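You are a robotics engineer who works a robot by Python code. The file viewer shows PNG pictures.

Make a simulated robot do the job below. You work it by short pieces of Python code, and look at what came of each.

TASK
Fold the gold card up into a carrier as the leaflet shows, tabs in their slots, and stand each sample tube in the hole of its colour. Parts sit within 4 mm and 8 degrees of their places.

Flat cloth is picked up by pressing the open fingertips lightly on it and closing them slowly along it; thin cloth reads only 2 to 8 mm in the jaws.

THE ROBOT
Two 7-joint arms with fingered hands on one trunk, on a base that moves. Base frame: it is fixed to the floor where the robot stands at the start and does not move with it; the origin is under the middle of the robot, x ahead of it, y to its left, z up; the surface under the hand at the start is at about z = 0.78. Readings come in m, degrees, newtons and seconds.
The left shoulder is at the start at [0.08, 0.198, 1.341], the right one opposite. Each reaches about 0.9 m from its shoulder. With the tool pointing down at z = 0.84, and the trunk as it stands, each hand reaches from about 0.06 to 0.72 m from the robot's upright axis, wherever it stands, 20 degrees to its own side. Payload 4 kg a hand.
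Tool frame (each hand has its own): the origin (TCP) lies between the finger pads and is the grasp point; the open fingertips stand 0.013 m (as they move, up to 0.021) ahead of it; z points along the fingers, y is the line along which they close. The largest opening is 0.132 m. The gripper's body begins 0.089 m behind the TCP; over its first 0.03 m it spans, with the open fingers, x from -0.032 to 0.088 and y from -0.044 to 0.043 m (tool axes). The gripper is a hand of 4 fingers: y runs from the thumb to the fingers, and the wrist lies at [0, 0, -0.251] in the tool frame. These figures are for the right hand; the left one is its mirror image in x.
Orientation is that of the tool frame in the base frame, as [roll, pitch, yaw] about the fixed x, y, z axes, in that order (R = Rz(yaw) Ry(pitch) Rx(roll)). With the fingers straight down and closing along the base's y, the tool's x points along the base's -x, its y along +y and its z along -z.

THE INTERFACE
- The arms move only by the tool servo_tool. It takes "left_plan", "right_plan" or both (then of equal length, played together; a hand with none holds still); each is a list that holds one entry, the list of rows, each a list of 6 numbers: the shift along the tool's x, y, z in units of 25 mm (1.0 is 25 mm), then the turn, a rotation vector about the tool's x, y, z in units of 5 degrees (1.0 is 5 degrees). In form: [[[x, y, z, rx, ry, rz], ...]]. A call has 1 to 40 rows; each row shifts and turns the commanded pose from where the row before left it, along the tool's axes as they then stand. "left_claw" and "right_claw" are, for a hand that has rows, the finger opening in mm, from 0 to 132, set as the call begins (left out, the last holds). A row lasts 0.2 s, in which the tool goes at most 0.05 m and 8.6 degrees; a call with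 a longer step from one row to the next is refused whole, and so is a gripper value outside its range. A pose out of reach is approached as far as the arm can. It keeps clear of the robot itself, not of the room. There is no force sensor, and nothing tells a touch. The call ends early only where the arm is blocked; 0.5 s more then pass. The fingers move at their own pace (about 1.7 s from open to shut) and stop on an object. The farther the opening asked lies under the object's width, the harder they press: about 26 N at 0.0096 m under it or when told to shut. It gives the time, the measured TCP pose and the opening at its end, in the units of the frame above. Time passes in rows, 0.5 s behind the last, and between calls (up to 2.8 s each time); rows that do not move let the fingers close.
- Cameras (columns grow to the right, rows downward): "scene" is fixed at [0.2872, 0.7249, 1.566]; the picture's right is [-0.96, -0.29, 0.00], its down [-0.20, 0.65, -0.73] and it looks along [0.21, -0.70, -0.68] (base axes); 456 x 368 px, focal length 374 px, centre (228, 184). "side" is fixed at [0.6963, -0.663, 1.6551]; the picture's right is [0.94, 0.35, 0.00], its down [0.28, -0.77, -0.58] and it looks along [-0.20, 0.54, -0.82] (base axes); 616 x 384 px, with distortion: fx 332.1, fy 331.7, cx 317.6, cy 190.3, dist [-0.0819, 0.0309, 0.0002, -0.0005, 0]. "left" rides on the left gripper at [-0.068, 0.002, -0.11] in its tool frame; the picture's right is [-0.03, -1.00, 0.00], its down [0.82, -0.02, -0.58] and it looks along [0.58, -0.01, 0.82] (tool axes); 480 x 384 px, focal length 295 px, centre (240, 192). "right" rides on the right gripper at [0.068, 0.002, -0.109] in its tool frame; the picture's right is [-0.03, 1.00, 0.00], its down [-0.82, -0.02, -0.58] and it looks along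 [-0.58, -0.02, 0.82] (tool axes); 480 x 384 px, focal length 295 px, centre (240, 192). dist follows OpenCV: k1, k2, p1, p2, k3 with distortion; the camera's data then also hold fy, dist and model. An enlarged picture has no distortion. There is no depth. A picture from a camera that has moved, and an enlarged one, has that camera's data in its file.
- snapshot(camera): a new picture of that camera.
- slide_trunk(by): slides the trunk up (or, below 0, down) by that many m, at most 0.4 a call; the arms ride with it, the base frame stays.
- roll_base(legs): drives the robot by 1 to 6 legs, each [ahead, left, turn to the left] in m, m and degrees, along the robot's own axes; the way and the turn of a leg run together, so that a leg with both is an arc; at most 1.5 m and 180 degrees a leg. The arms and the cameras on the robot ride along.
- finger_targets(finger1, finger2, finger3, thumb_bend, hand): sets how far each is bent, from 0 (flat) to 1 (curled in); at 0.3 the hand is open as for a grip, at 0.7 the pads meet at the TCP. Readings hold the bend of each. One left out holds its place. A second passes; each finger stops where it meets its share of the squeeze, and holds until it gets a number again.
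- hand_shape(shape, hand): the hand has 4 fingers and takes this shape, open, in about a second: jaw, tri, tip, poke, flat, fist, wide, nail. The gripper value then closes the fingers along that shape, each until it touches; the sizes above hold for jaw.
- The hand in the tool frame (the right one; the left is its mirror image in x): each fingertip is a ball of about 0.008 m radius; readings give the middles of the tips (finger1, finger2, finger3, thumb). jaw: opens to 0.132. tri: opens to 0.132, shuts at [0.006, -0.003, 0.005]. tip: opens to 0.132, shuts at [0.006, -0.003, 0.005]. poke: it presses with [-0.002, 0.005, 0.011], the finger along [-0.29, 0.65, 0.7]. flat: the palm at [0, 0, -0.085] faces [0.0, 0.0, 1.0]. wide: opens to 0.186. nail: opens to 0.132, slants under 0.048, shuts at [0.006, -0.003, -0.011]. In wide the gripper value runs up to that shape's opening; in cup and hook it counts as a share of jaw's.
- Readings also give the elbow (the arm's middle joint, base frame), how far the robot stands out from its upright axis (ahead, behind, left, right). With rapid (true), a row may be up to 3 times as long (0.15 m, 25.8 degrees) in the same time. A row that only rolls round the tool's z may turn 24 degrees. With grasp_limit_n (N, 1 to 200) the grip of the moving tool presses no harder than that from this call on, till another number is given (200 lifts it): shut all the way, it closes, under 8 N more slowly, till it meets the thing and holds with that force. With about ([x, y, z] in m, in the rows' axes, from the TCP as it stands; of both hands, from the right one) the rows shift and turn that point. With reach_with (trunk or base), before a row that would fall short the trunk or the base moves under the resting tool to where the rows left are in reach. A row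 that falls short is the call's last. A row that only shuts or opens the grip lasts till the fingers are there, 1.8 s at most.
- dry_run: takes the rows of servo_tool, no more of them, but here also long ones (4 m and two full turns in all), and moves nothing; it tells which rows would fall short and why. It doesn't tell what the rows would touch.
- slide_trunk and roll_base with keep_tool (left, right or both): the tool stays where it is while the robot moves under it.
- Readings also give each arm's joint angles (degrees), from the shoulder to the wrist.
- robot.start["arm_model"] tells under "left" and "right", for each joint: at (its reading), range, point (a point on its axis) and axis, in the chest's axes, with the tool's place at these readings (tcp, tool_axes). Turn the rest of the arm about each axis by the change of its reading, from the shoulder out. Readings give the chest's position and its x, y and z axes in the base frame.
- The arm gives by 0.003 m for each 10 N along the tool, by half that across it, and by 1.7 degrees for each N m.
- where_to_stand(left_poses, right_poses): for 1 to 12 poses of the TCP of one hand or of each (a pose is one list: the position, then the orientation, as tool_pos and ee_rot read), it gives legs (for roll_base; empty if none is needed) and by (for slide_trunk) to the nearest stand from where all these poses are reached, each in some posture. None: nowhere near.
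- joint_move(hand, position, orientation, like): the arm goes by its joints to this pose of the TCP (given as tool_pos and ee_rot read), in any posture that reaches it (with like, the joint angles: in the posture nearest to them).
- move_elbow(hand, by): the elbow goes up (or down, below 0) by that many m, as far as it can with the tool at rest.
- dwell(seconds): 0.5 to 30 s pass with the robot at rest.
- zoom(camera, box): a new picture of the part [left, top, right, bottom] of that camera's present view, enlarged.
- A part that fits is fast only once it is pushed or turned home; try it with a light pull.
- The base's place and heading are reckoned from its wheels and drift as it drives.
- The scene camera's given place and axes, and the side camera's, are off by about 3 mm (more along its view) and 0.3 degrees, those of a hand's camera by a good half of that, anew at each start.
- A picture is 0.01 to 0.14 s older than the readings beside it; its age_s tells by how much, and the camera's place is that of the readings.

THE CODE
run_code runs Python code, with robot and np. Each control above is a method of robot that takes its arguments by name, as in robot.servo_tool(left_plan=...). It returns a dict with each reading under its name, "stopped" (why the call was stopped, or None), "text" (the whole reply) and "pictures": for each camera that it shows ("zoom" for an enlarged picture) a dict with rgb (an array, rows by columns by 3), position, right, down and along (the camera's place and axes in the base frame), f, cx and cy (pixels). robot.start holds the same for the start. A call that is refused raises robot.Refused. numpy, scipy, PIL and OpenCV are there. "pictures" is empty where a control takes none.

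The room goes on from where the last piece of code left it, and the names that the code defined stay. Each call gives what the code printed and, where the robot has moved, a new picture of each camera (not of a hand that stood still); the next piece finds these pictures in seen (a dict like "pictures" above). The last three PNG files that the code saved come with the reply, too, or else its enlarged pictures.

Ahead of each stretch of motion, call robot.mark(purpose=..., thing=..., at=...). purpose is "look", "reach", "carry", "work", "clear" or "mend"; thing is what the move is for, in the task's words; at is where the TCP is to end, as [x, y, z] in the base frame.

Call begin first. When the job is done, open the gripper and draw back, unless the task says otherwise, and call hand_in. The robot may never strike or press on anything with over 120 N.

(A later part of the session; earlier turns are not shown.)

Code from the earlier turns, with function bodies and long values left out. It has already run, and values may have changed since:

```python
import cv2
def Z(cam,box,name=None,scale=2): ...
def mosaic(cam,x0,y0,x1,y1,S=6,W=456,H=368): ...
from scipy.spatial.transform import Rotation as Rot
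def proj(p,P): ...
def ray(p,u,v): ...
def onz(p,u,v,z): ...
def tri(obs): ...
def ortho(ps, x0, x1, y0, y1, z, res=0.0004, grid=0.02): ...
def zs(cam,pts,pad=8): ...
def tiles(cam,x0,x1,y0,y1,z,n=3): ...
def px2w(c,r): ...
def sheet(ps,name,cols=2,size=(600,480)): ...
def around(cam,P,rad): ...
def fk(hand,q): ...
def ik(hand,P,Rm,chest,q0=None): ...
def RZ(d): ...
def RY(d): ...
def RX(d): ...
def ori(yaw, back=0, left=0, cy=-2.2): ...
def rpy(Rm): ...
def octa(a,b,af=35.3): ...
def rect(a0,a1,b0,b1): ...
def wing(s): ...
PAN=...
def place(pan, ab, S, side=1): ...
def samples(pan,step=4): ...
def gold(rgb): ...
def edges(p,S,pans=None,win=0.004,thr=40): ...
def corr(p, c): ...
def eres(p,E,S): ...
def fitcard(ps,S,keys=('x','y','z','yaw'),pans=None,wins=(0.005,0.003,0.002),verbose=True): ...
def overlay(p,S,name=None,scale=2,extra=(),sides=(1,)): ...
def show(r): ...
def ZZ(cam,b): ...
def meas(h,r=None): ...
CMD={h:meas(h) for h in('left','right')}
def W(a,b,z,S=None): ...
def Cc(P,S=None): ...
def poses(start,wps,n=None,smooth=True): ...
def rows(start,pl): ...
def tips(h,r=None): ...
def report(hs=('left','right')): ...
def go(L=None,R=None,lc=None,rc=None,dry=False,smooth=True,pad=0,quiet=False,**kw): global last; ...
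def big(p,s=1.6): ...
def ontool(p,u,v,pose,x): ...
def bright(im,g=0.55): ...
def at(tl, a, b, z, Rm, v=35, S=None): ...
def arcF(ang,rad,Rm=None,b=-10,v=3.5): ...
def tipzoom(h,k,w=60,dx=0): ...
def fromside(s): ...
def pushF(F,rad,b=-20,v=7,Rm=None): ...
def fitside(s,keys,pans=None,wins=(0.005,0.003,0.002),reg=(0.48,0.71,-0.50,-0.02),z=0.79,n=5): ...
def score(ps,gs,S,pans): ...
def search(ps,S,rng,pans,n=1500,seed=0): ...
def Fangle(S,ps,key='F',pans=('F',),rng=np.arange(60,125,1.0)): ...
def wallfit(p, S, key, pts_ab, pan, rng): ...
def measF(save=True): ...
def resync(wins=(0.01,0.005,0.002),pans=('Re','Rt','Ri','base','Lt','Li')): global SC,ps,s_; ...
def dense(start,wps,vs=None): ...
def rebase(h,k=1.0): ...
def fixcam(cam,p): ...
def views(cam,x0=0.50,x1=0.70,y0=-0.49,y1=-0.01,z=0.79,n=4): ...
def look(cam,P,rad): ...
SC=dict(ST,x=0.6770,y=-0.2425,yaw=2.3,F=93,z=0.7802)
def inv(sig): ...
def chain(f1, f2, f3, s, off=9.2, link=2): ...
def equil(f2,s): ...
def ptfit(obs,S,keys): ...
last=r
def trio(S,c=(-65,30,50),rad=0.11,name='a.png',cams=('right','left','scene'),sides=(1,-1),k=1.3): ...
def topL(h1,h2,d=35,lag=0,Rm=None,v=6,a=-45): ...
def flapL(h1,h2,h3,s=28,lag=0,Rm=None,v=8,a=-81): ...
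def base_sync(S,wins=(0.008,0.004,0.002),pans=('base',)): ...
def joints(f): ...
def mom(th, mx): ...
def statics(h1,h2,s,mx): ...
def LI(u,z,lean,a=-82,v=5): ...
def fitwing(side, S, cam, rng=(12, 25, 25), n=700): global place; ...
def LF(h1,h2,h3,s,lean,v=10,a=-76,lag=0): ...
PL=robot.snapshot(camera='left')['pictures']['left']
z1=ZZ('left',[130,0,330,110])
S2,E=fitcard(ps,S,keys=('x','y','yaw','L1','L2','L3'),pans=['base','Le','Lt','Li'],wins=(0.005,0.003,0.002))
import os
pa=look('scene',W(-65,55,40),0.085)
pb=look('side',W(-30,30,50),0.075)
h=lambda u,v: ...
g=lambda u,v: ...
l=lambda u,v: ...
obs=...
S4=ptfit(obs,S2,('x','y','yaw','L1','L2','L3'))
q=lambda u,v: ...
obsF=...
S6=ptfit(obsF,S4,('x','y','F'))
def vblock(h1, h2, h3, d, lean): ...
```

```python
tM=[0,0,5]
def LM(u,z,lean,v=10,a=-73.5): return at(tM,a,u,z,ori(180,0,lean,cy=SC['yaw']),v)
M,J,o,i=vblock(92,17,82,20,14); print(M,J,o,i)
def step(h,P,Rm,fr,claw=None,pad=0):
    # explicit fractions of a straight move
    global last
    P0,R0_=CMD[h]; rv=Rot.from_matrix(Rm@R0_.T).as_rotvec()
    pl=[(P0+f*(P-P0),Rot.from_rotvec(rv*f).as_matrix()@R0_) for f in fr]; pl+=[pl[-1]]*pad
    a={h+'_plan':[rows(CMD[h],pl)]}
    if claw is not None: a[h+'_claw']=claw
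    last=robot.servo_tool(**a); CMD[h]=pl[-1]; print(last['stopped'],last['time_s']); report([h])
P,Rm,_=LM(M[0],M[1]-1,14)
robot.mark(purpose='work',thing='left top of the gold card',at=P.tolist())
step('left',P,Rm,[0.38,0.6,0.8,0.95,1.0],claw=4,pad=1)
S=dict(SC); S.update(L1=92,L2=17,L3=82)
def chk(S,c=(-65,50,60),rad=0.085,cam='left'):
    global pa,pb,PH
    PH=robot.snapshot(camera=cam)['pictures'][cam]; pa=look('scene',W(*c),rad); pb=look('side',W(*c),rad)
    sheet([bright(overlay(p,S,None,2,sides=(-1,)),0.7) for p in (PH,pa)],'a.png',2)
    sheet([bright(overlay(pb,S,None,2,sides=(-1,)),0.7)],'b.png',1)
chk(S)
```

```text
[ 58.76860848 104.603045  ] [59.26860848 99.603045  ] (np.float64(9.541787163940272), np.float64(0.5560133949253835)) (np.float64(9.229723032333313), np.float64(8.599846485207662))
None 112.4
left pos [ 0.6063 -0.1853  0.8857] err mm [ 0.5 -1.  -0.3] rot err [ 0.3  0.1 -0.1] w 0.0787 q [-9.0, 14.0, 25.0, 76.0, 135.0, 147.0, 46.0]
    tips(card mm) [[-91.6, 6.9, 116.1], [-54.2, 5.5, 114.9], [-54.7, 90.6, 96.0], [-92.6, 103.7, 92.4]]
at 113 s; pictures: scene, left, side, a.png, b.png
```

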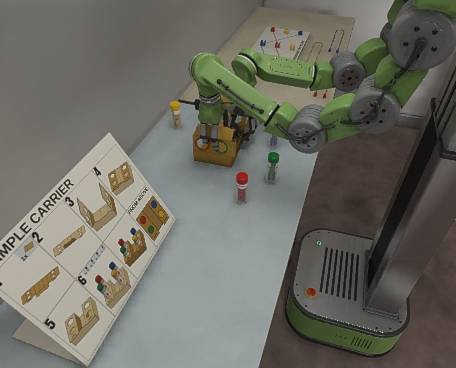

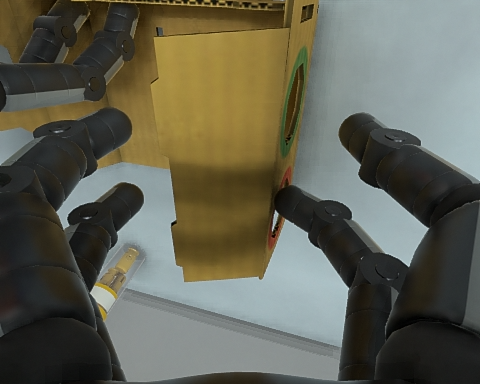

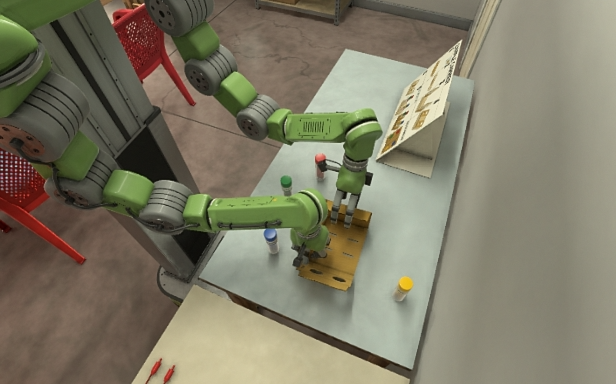

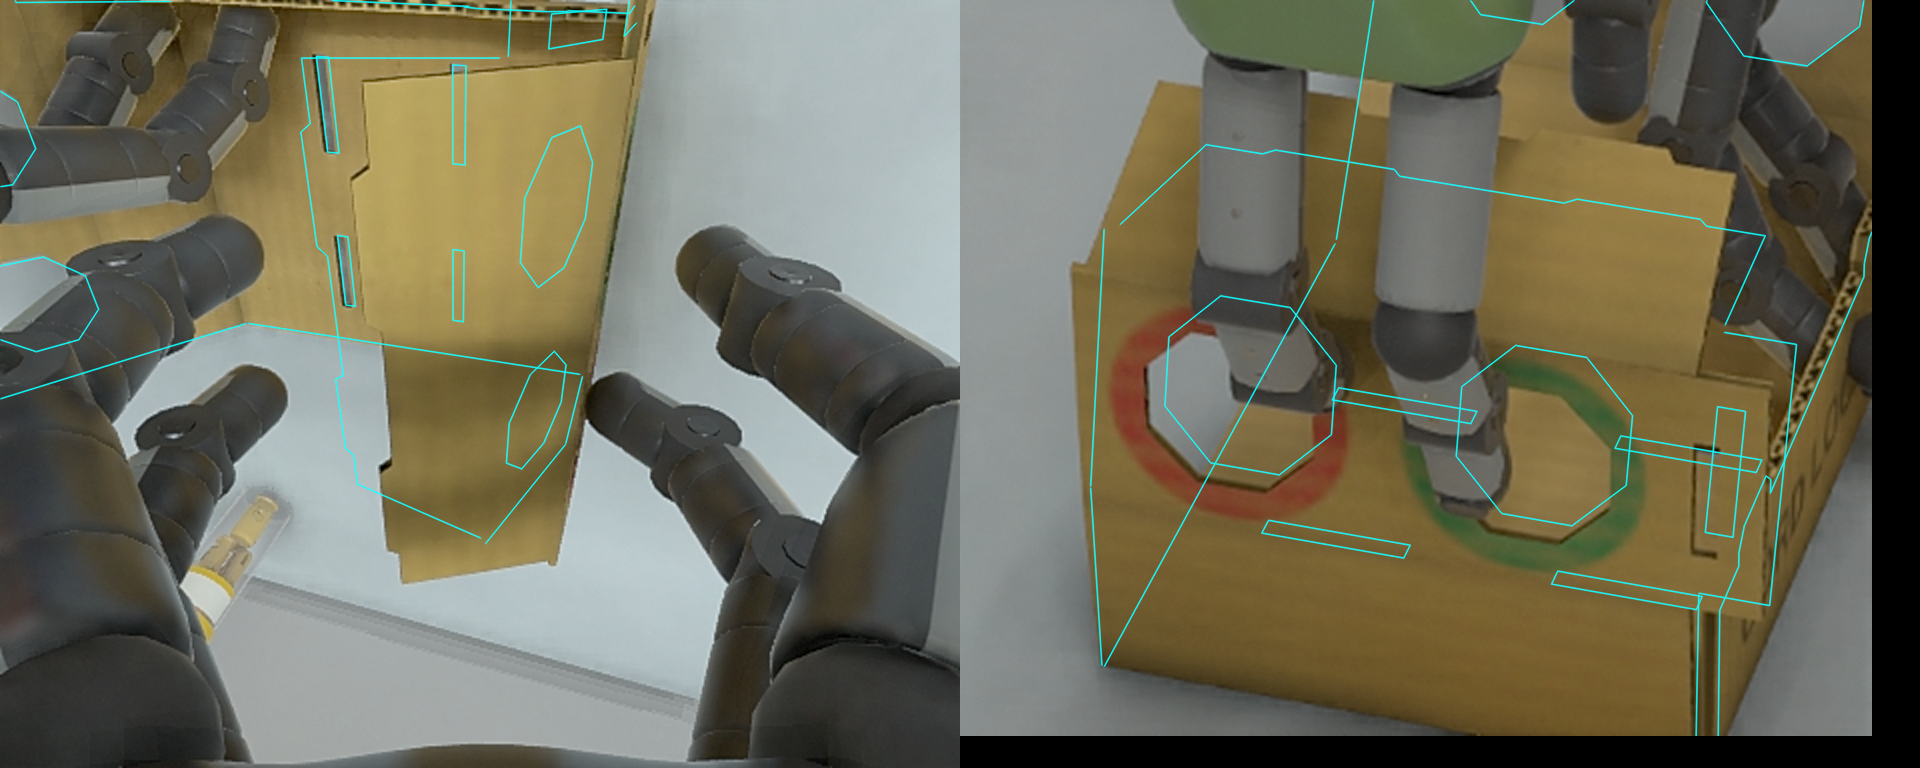

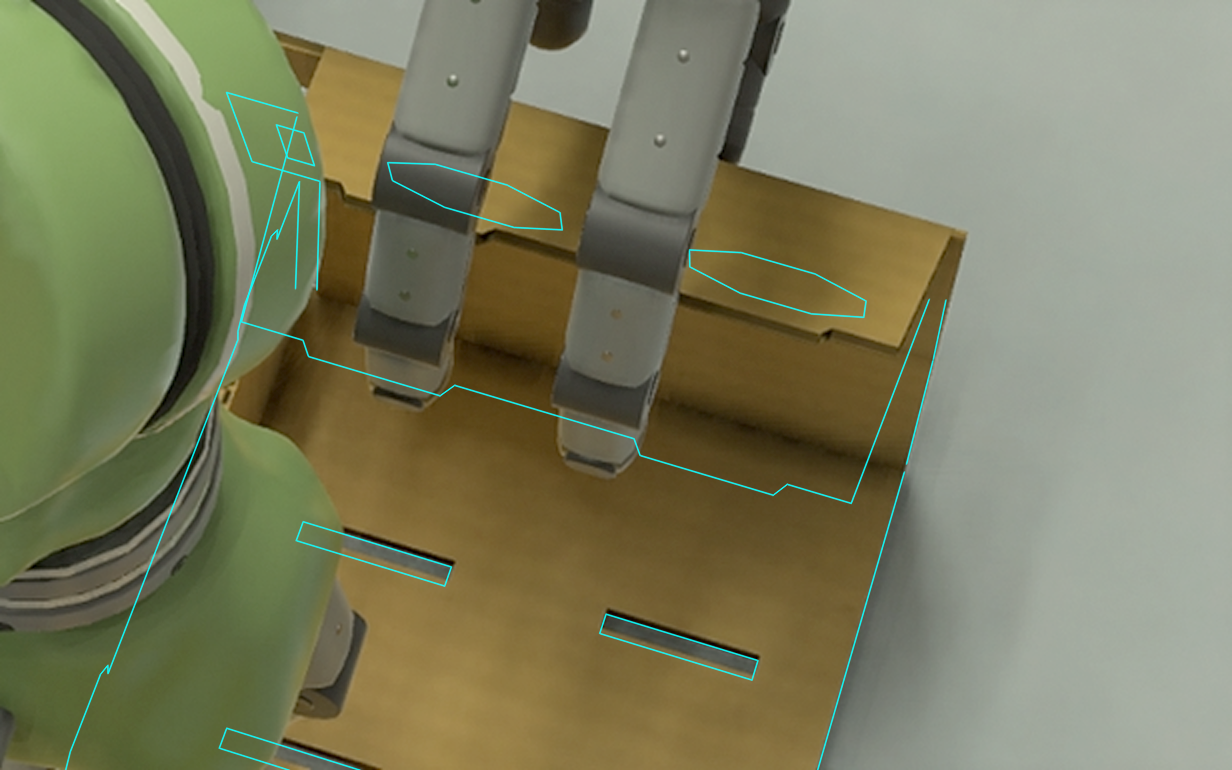

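```python
r=robot.snapshot(camera='left'); print(r['text'])
print(last['text'])
```

```text
taken
time_s: 112.4
left_tool_pos: [0.6063, -0.1853, 0.8857]
left_ee_rot: [166.3, 0.1, 1.3]
left_width: 0.0787
left_shape: jaw
left_bend: [0.43, 0.42, 0.54, 0.46]
left_fingertips: [[-0.0186, 0.0524, 0.0047], [0.0188, 0.0535, 0.0061], [0.0183, -0.0337, 0.0043], [-0.0196, -0.0472, 0.0048]]
left_joint angles: [-8.6, 14.5, 24.6, 76.3, 135.2, 147.0, 46.5]
left_elbow: [0.3163, -0.0826, 1.0336]
right_tool_pos: [0.5492, -0.2974, 0.811]
right_ee_rot: [-179.6, 7.2, -87.6]
right_width: 0.0015
right_shape: jaw
right_bend: [0.71, 0.71, 0.7, 0.69]
right_fingertips: [[0.0184, 0.0059, 0.0034], [-0.0183, 0.0051, 0.0041], [-0.018, -0.007, 0.0053], [0.0185, -0.0067, 0.0039]]
right_joint angles: [-16.9, -8.0, 50.6, 58.4, 144.6, 122.4, -26.8]
right_elbow: [0.2548, -0.4166, 1.039]
left joints allow a turn about the tool's z of: [230.0, -130.0]
trunk travel left (down, up): [-0.713, 0.127]
robot x, y, heading: [0.0641, -0.2585, -0.3]
stands out: [0.605, 0.275, 0.275, 0.282]
chest position: [0.0638, -0.2524, 1.3027]
chest axes: [[1.0, -0.001, -0.002], [0.001, 1.0, -0.0001], [0.002, 0.0001, 1.0]]
at 115 s; pictures: none, as the robot has not moved
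```

```python
S.update(L1=80,L2=7,L3=66); chk(S)
last=robot.dwell(seconds=0.5); report(['left']); print(last['left_fingertips'],last['left_bend'])
```

```text
left pos [ 0.6076 -0.1855  0.8886] err mm [ 1.8 -1.2  2.6] rot err [ 0.6 -0.1  0.9] w 0.0215 q [-9.0, 14.0, 25.0, 77.0, 135.0, 147.0, 47.0]
    tips(card mm) [[-89.1, 39.4, 112.5], [-52.6, 37.7, 113.1], [-53.8, 50.7, 113.7], [-89.1, 64.5, 111.1]]
[[-0.0177, 0.0188, 0.003], [0.0187, 0.0212, 0.003], [0.0178, 0.0087, -0.0006], [-0.0173, -0.0059, -0.0014]] [0.64, 0.63, 0.77, 0.65]
at 120 s; pictures: scene, left, side, a.png, b.png
```

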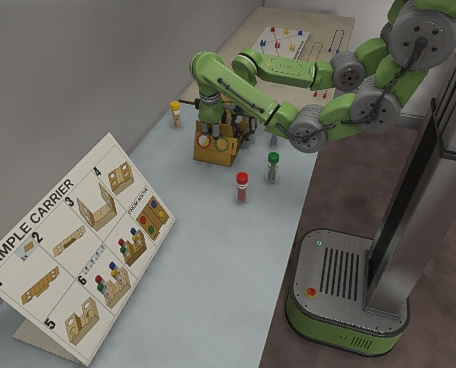

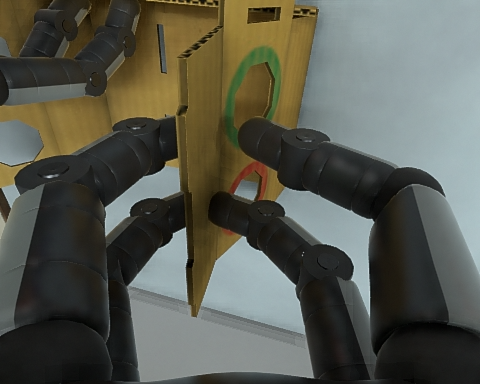

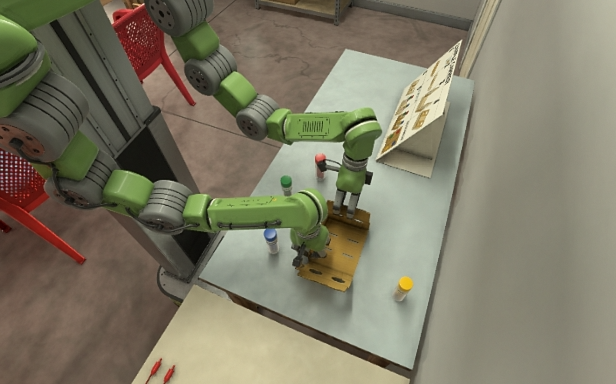

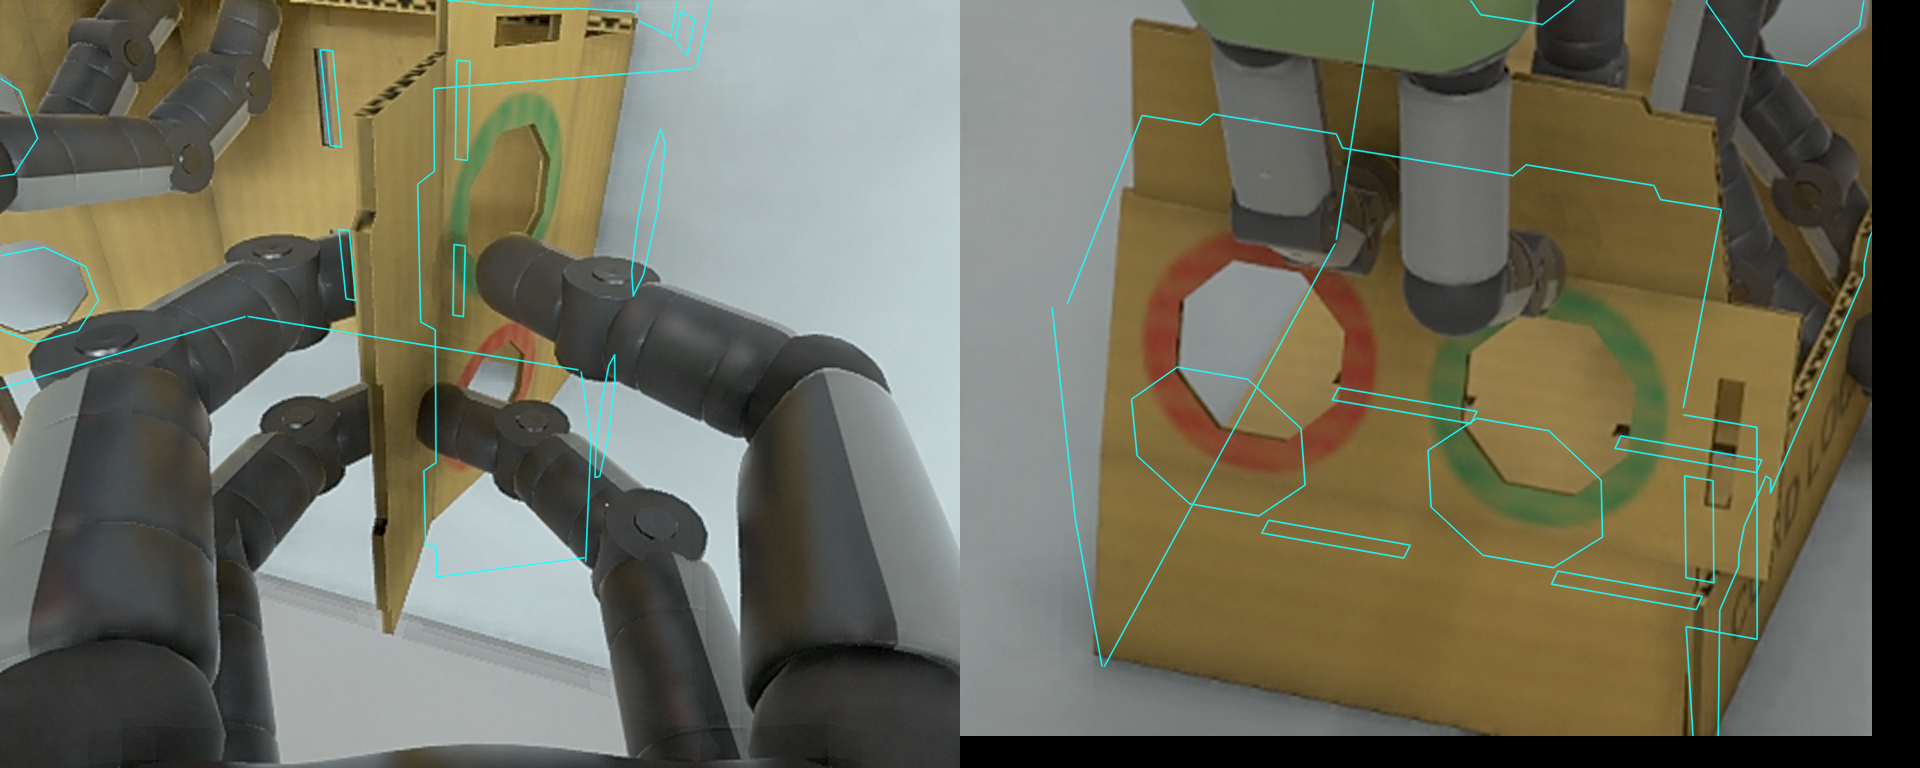

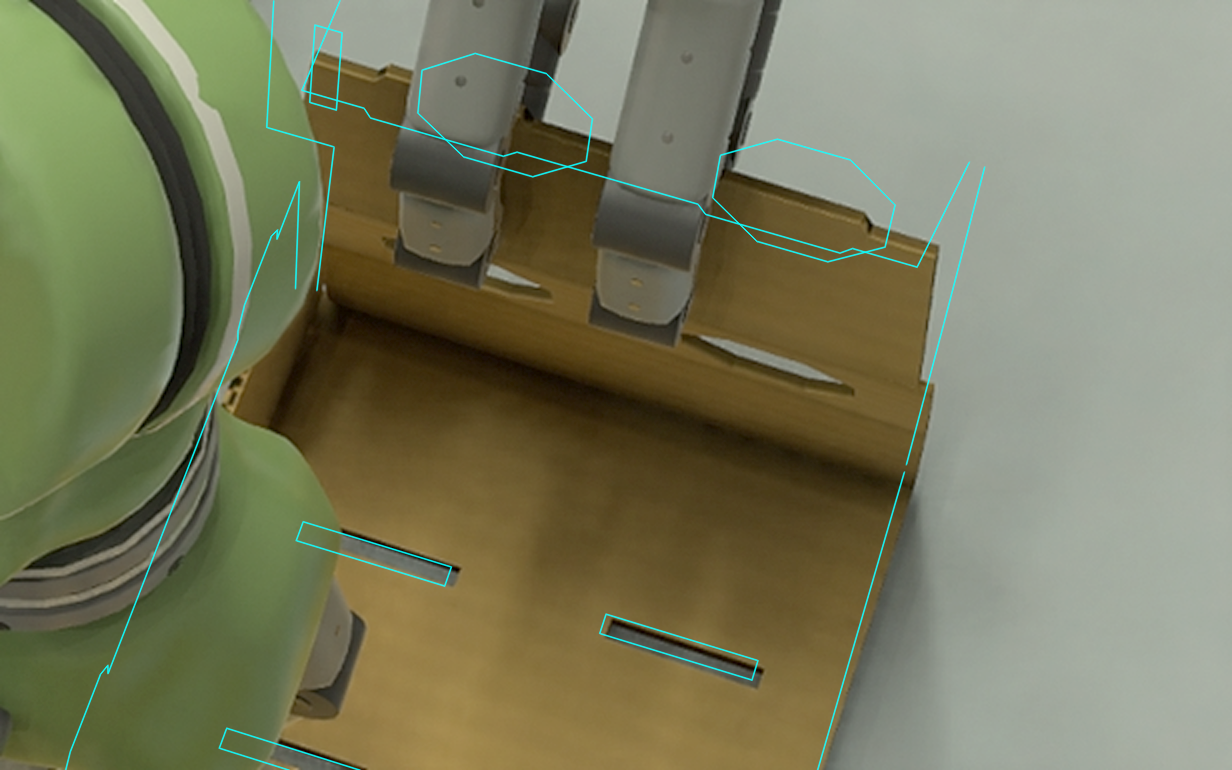

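```python
A=lambda u,v:((u-960)/2,v/2); H=lambda u,v:(u/2,v/2)
obs=[(pa,'Le',(0,78.6),-1,*A(1095,655)),(pa,'Lt',(0,124.1),-1,*A(1104,447)),(pa,'Lt',(0,178.6),-1,*A(1124,188)),(pa,'Li',(-6.3,221.7),-1,*A(1133,22)),
(pa,'Lt',(-143.1,178.6),-1,*A(1800,316)),(pa,'Lt',(-143.1,124.1),-1,*A(1767,579)),(pa,'Li',(-125.3,221.7),-1,*A(1713,126)),
(PH,'Li',(-125.3,221.7),-1,*H(373,112)),(PH,'Li',(-6.3,221.7),-1,*H(393,633)),(PH,'Lt',(-134.3,137),-1,*H(560,15)),(PH,'Lt',(-128.6,163.3),-1,*H(495,47)),
(pb,'base',(-17.5,26.9),1,*H(461,566)),(pb,'Li',(-6.3,221.7),1,*H(938,250)),(pb,'Lt',(0,178.6),1,*H(932,386)),(pb,'base',(-17.5,26.9),1,*H(763,668)),(pb,'base',(-49.4,26.9),1,*H(610,620))]
del obs[11]
S.update(L1=103,L2=17,L3=-25)
S4=ptfit(obs,S,('x','y','yaw','L1','L2','L3'))
S5=ptfit(obs,S,('x','y','yaw','L1','L2','L3','z','roll','pitch'))
chk(S5); report()
```

```text
{'x': 0.6815, 'y': -0.2456, 'yaw': 0.0312, 'L1': 106.6249, 'L2': 3.7018, 'L3': -22.2075} res [ 0.  -0.5  0.1  0.5 -0.4  1.   0.7  0.3  0.5 -0.   1.1 -0.4  0.5 -0.4
  0.3  1.8  0.6  0.8  0.1  0.1  0.4  1.  -1.5  0.5 -0.3  0.7 -0.1  0.2
  0.2 -0.1]
{'x': 0.6818, 'y': -0.2452, 'yaw': 0.0809, 'L1': 105.8989, 'L2': 3.7139, 'L3': -22.6585, 'z': 0.7793, 'roll': 0.9949, 'pitch': -0.1605} res [-0.3 -0.6 -0.1  0.4 -0.3  0.8  0.8  0.1  0.7 -0.   1.  -0.4  0.7 -0.3
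  0.3  1.5  0.6  0.9  0.2  0.1  0.4  0.9 -1.6  0.3 -0.3  0.6  0.1  0.2
  0.5 -0.1]
left pos [ 0.6076 -0.1855  0.8886] err mm [ 1.8 -1.2  2.6] rot err [ 0.6 -0.1  0.9] w 0.0215 q [-9.0, 14.0, 25.0, 77.0, 135.0, 147.0, 47.0]
    tips(card mm) [[-89.1, 39.4, 112.5], [-52.6, 37.7, 113.1], [-53.8, 50.7, 113.7], [-89.1, 64.5, 111.1]]
right pos [ 0.5493 -0.2979  0.8115] err mm [0.5 0.2 1.6] rot err [ 0.2 -0.5 -0.2] w 0.0015 q [-17.0, -8.0, 51.0, 58.0, 145.0, 122.0, -26.0]
    tips(card mm) [[-138.3, -70.2, 28.3], [-138.0, -33.7, 32.2], [-125.2, -33.4, 31.2], [-125.8, -69.3, 28.5]]
at 122 s; pictures: a.png, b.png
```

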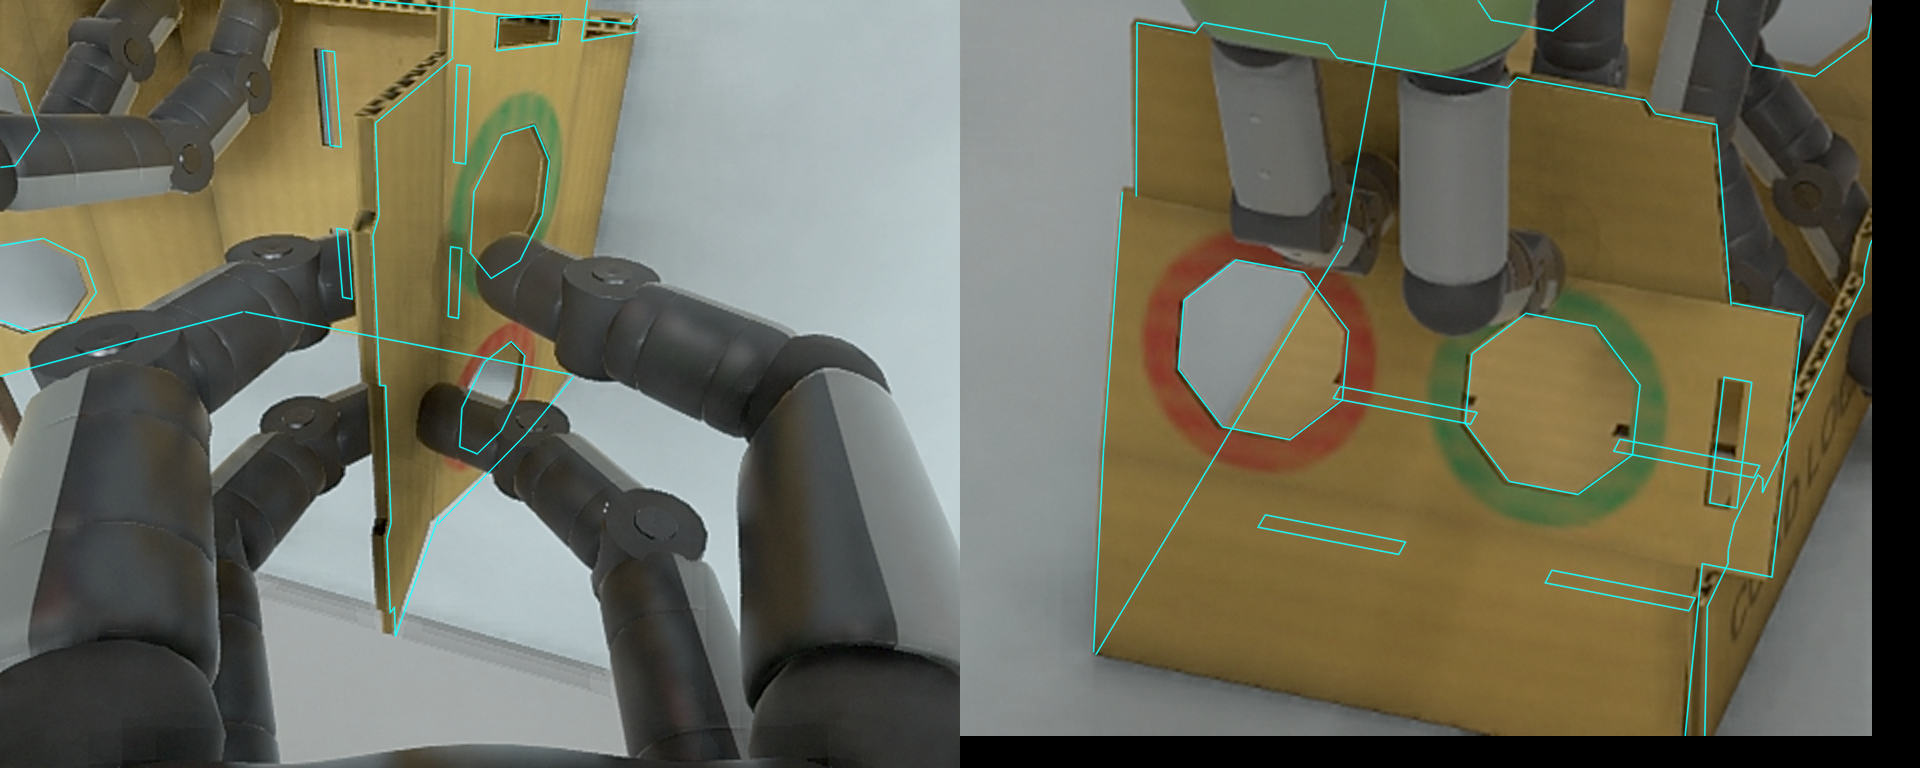

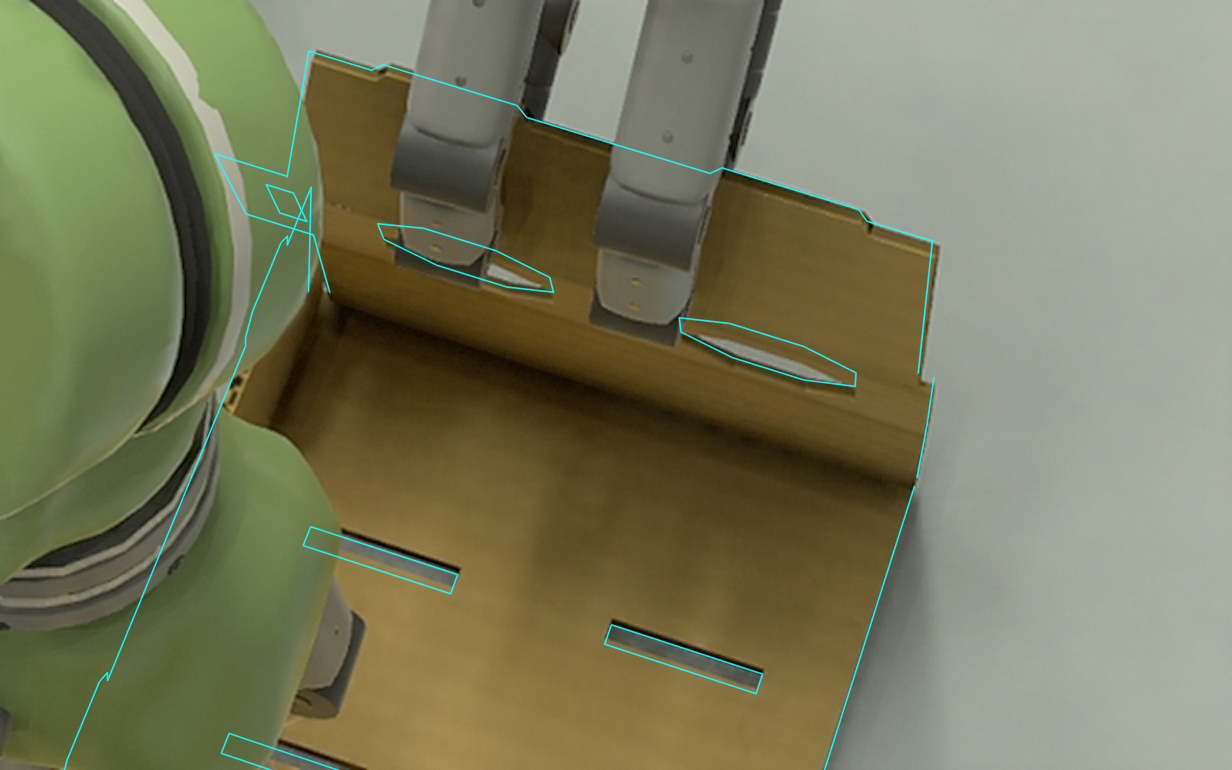

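```python
SC.update(x=S4['x'],y=S4['y'],yaw=S4['yaw'])
def G(h1,h2,s=49): return chain(h1,h2,0,s,off=0,link=1)
g0=G(77,8); print(g0)
wp=[LM(*g0,3,v=14,a=-63)]
go(L=wp+[LM(*G(70,20),-8,3,-63),LM(*G(55,48),-16,4,-63),LM(*G(33,85),-22,5,-63)],dry=True)
robot.mark(purpose='mend',thing='left top of the gold card',at=wp[-1][0].tolist())
P,Rm,_=wp[0]
step('left',P,Rm,[0.03,0.2,0.45,0.7,0.9,1.0],claw=30)
S=dict(SC); S.update(L1=70,L2=5,L3=-8); chk(S,c=(-65,70,70))
```

```text
[93.10590437 95.74737815]
12 every row is in reach
left fingertips at the last pose, as now bent (base frame): [[0.601, -0.171, 0.844], [0.637, -0.172, 0.842], [0.637, -0.162, 0.851], [0.601, -0.149, 0.857]]
None 125.8
left pos [ 0.6188 -0.1541  0.8798] err mm [ 0.3 -1.8  1.6] rot err [0.5 0.2 0.2] w 0.0298 q [-10.0, 16.0, 27.0, 70.0, 122.0, 148.0, 41.0]
    tips(card mm) [[-80.4, 68.6, 99.0], [-44.1, 68.5, 97.6], [-44.8, 113.7, 96.1], [-81.7, 114.6, 96.2]]
at 126 s; pictures: scene, left, side, a.png, b.png
```

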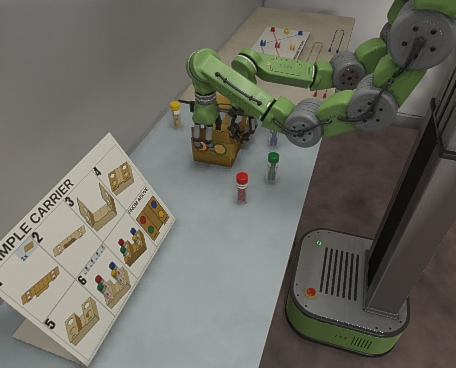

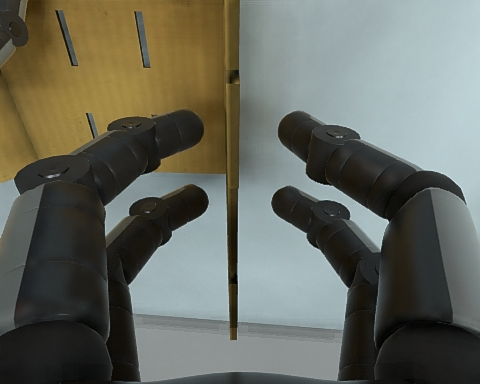

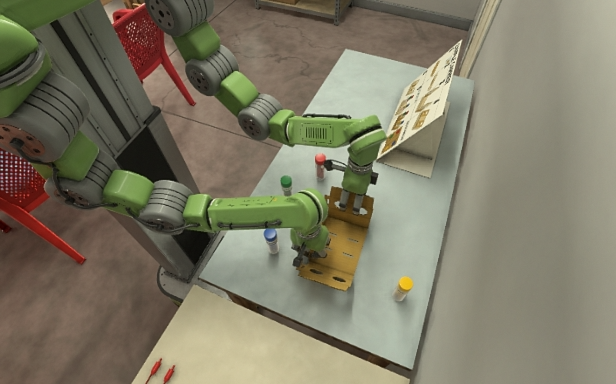

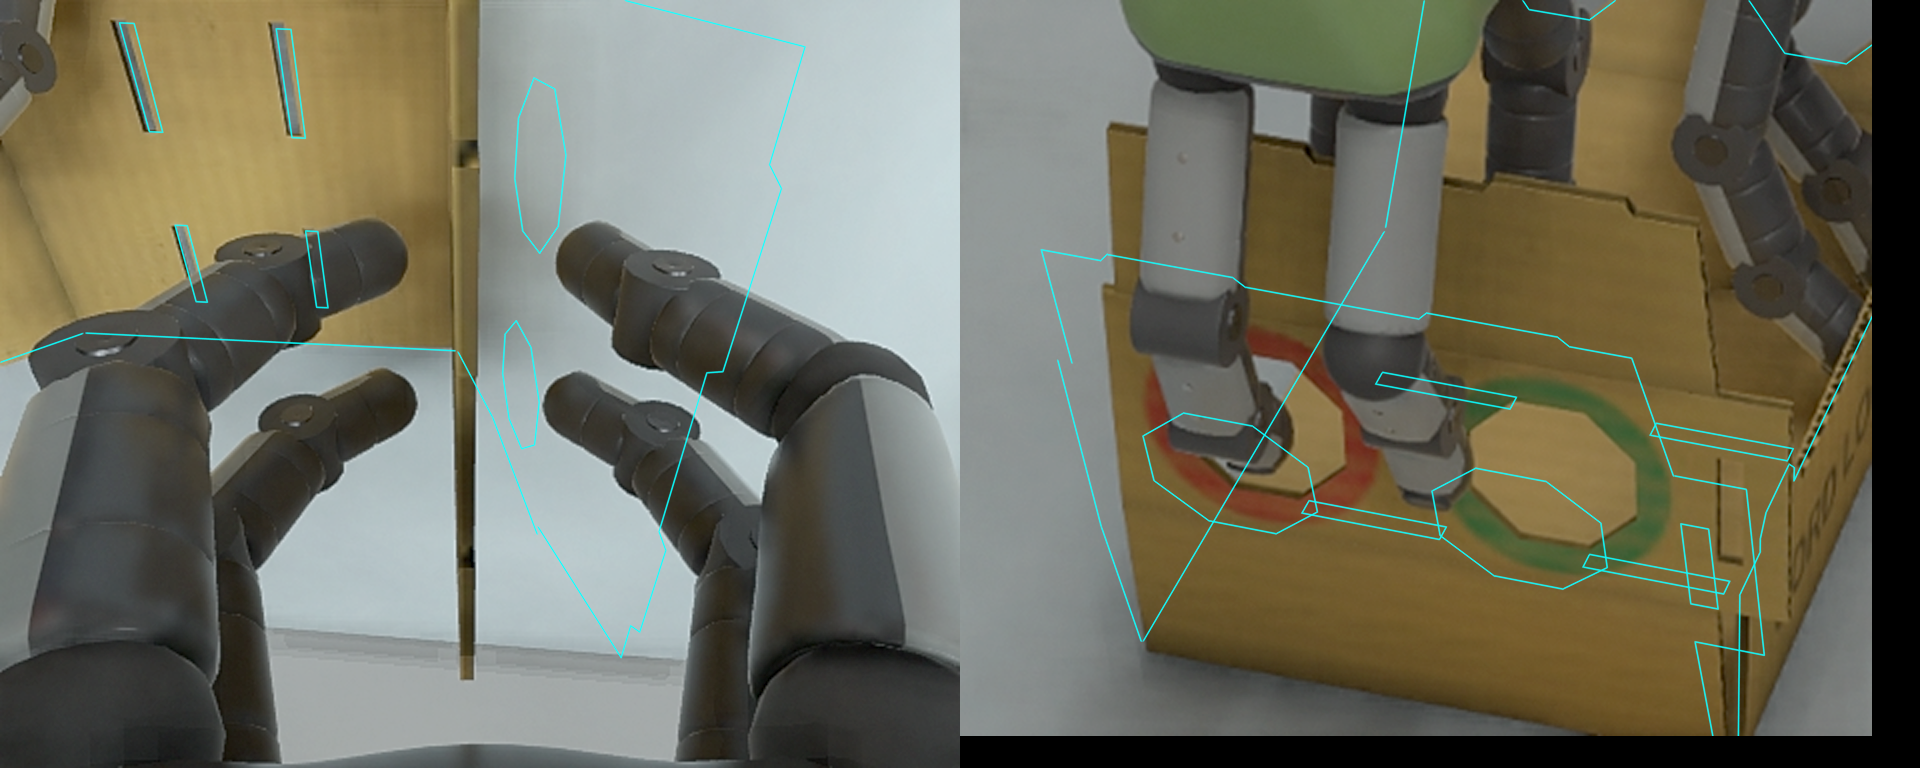

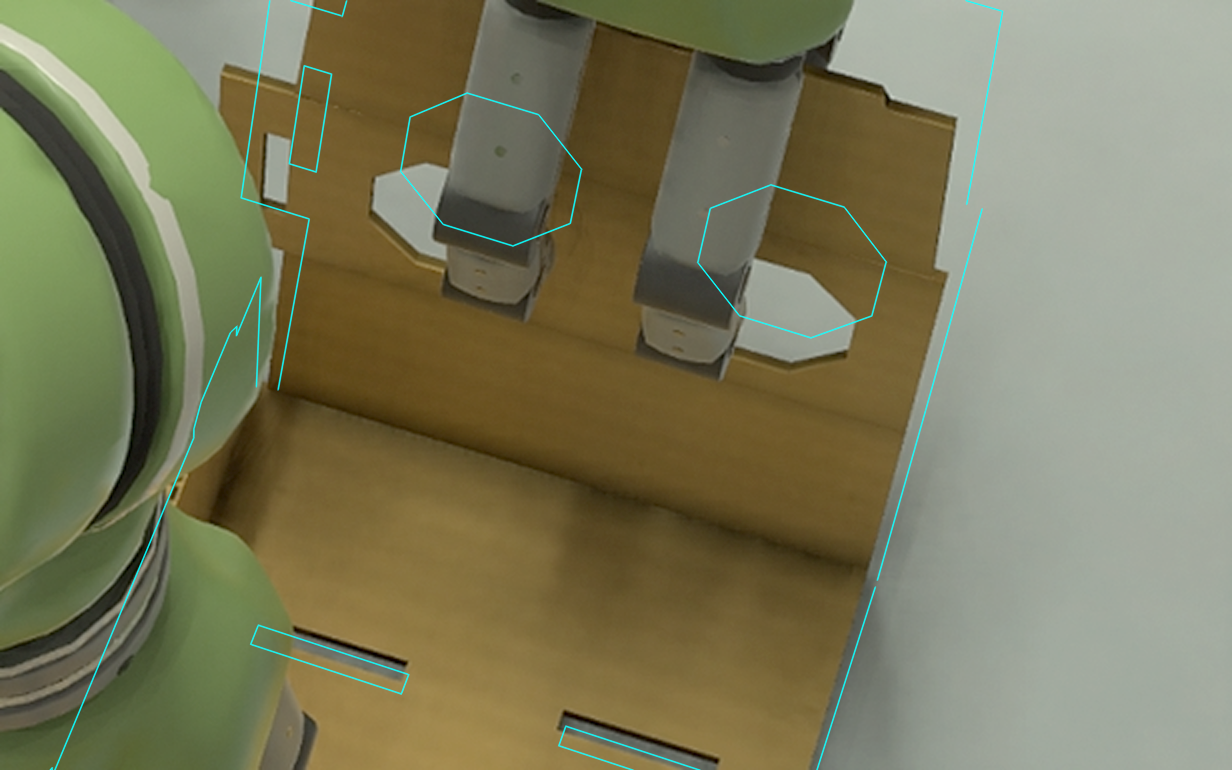

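```python
obs=[(pa,'Le',(0,78.6),-1,*A(1147,650)),(pa,'Lt',(0,178.6),-1,*A(1103,290)),(pa,'Li',(-6.3,221.7),-1,*A(1108,128)),
(pa,'Lt',(-143.1,178.6),-1,*A(1788,410)),(pa,'Lt',(-143.1,124.1),-1,*A(1786,623)),(pa,'Li',(-125.3,221.7),-1,*A(1695,226)),
(PH,'Li',(-6.3,221.7),-1,*H(474,679)),(PH,'base',(-82.3,26.9),1,*H(301,135)),(PH,'base',(-114.2,26.9),1,*H(287,22)),(PH,'base',(-82.3,-22.3),1,*H(157,130)),
(pb,'Li',(-6.3,221.7),1,*H(956,124)),(pb,'Lt',(0,178.6),1,*H(945,277)),(pb,'base',(-17.5,26.9),1,*H(719,760)),(pb,'base',(-49.4,26.9),1,*H(563,711)),(pb,'base',(-82.3,26.9),1,*H(408,661)),(pb,'Lt',(-143.1,178.6),1,*H(222,76)),(pb,'base',(0,78.6),1,*H(868,567))]
S.update(L1=82,L2=2,L3=0)
S4=ptfit(obs,S,('x','y','yaw','L1','L2','L3'))
SC.update(x=S4['x'],y=S4['y'],yaw=S4['yaw']); report(); print(G(S4['L1'],S4['L2']))
```

```text
{'x': 0.6806, 'y': -0.2437, 'yaw': 0.9591, 'L1': 80.7992, 'L2': 7.5078, 'L3': -3.5294} res [ 0.1 -0.4 -0.3  0.2  0.4  0.1  0.1  0.1  0.3 -0.2  0.2  0.2  0.8 -0.4
  1.2  0.3  0.3  0.9  1.2  0.8 -1.3  0.7 -0.   0.9 -0.3  0.4 -0.2  0.6
 -0.8  0.7 -0.5 -0.8  0.2  0.6]
left pos [ 0.6188 -0.1541  0.8798] err mm [ 0.3 -1.8  1.6] rot err [0.5 0.2 0.2] w 0.0298 q [-10.0, 16.0, 27.0, 70.0, 122.0, 148.0, 41.0]
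    tips(card mm) [[-78.5, 68.0, 99.0], [-42.2, 67.3, 97.6], [-42.1, 112.4, 96.1], [-79.0, 113.9, 96.2]]
right pos [ 0.5496 -0.298   0.8116] err mm [0.8 0.1 1.7] rot err [ 0.2 -0.4  0.1] w 0.0011 q [-17.0, -8.0, 51.0, 58.0, 144.0, 122.0, -27.0]
    tips(card mm) [[-137.3, -70.1, 28.4], [-137.5, -33.6, 32.3], [-124.9, -34.3, 31.8], [-124.3, -69.3, 27.8]]
[87.3229329 96.4932062]
at 126 s; pictures: none, as the robot has not moved
```

```python
P,Rm,_=LM(89.5,95,1.5,5,-61.5)
robot.mark(purpose='reach',thing='left top of the gold card',at=P.tolist())
step('left',P,Rm,[0.7,1.0],claw=0,pad=3)
print(last['left_fingertips'],last['left_bend'])
```

```text
None 127.3
left pos [ 0.6172 -0.1571  0.8789] err mm [-0.5 -2.   1.4] rot err [ 0.5 -0.1  0. ] w 0.0002 q [-11.0, 16.0, 27.0, 70.0, 121.0, 148.0, 43.0]
    tips(card mm) [[-80.0, 79.7, 96.1], [-43.5, 78.8, 96.0], [-44.3, 94.7, 95.4], [-81.0, 94.8, 95.7]]
[[-0.018, 0.0078, 0.0054], [0.0185, 0.0088, 0.0056], [0.0177, -0.0071, 0.0059], [-0.019, -0.0073, 0.0055]] [0.69, 0.69, 0.7, 0.7]
at 127 s; pictures: scene, left, side
```

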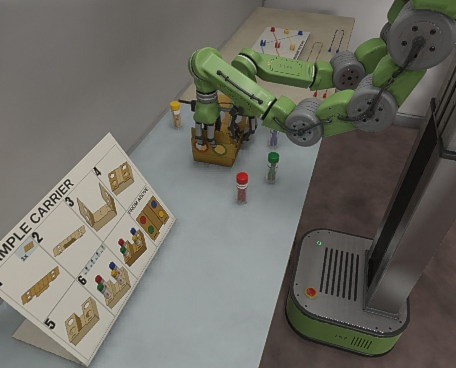

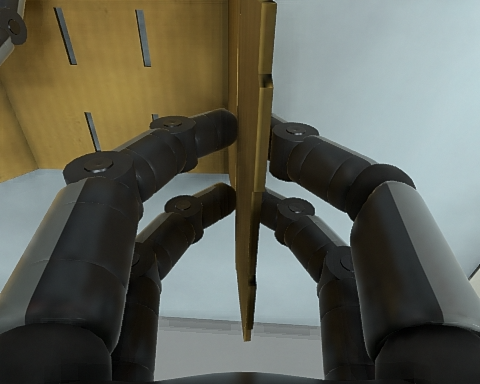

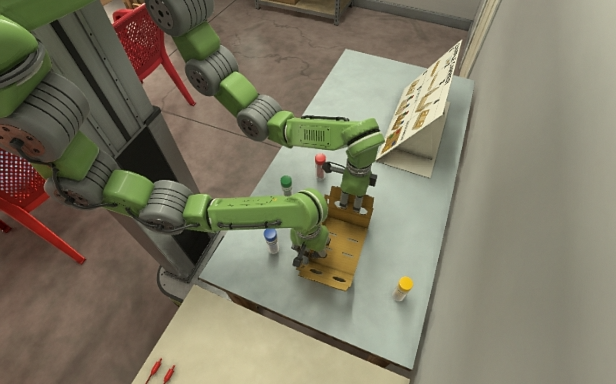

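```python
def LG(h1,h2,lean,v=4,n=0,dz=-1.4,s=48.3):
    g_=G(h1,h2,s); w=LM(g_[0]+1.5,g_[1]+dz,lean,v,-61.5); return w+((n,) if n else ())
wp=[LG(74,17,-12,4,3),LG(62,40,-17,3,3,-2.5)]
robot.mark(purpose='work',thing='left top of the gold card',at=wp[-1][0].tolist())
go(L=wp)
S=dict(SC); S.update(L1=62,L2=40,L3=-3); chk(S,c=(-65,70,70)); report(['right'])
```

```text
rows 8 t 129.4
left pos [ 0.6181 -0.156   0.8731] err mm [ 0.5 -1.2  3.3] rot err [0.5 0.  0. ] w 0.0002 q [-20.0, 20.0, 27.0, 60.0, 102.0, 148.0, 45.0]
    tips(card mm) [[-78.9, 84.0, 90.0], [-43.1, 84.6, 89.2], [-43.4, 96.2, 92.4], [-79.8, 96.2, 92.1]]
right pos [ 0.5492 -0.2976  0.8117] err mm [0.4 0.5 1.8] rot err [ 0.2 -0.5  0.2] w 0.0011 q [-17.0, -8.0, 51.0, 58.0, 145.0, 122.0, -27.0]
    tips(card mm) [[-137.7, -69.7, 28.5], [-137.9, -33.2, 32.4], [-125.3, -33.9, 32.0], [-125.0, -69.5, 27.8]]
at 129 s; pictures: scene, left, side, a.png, b.png
```

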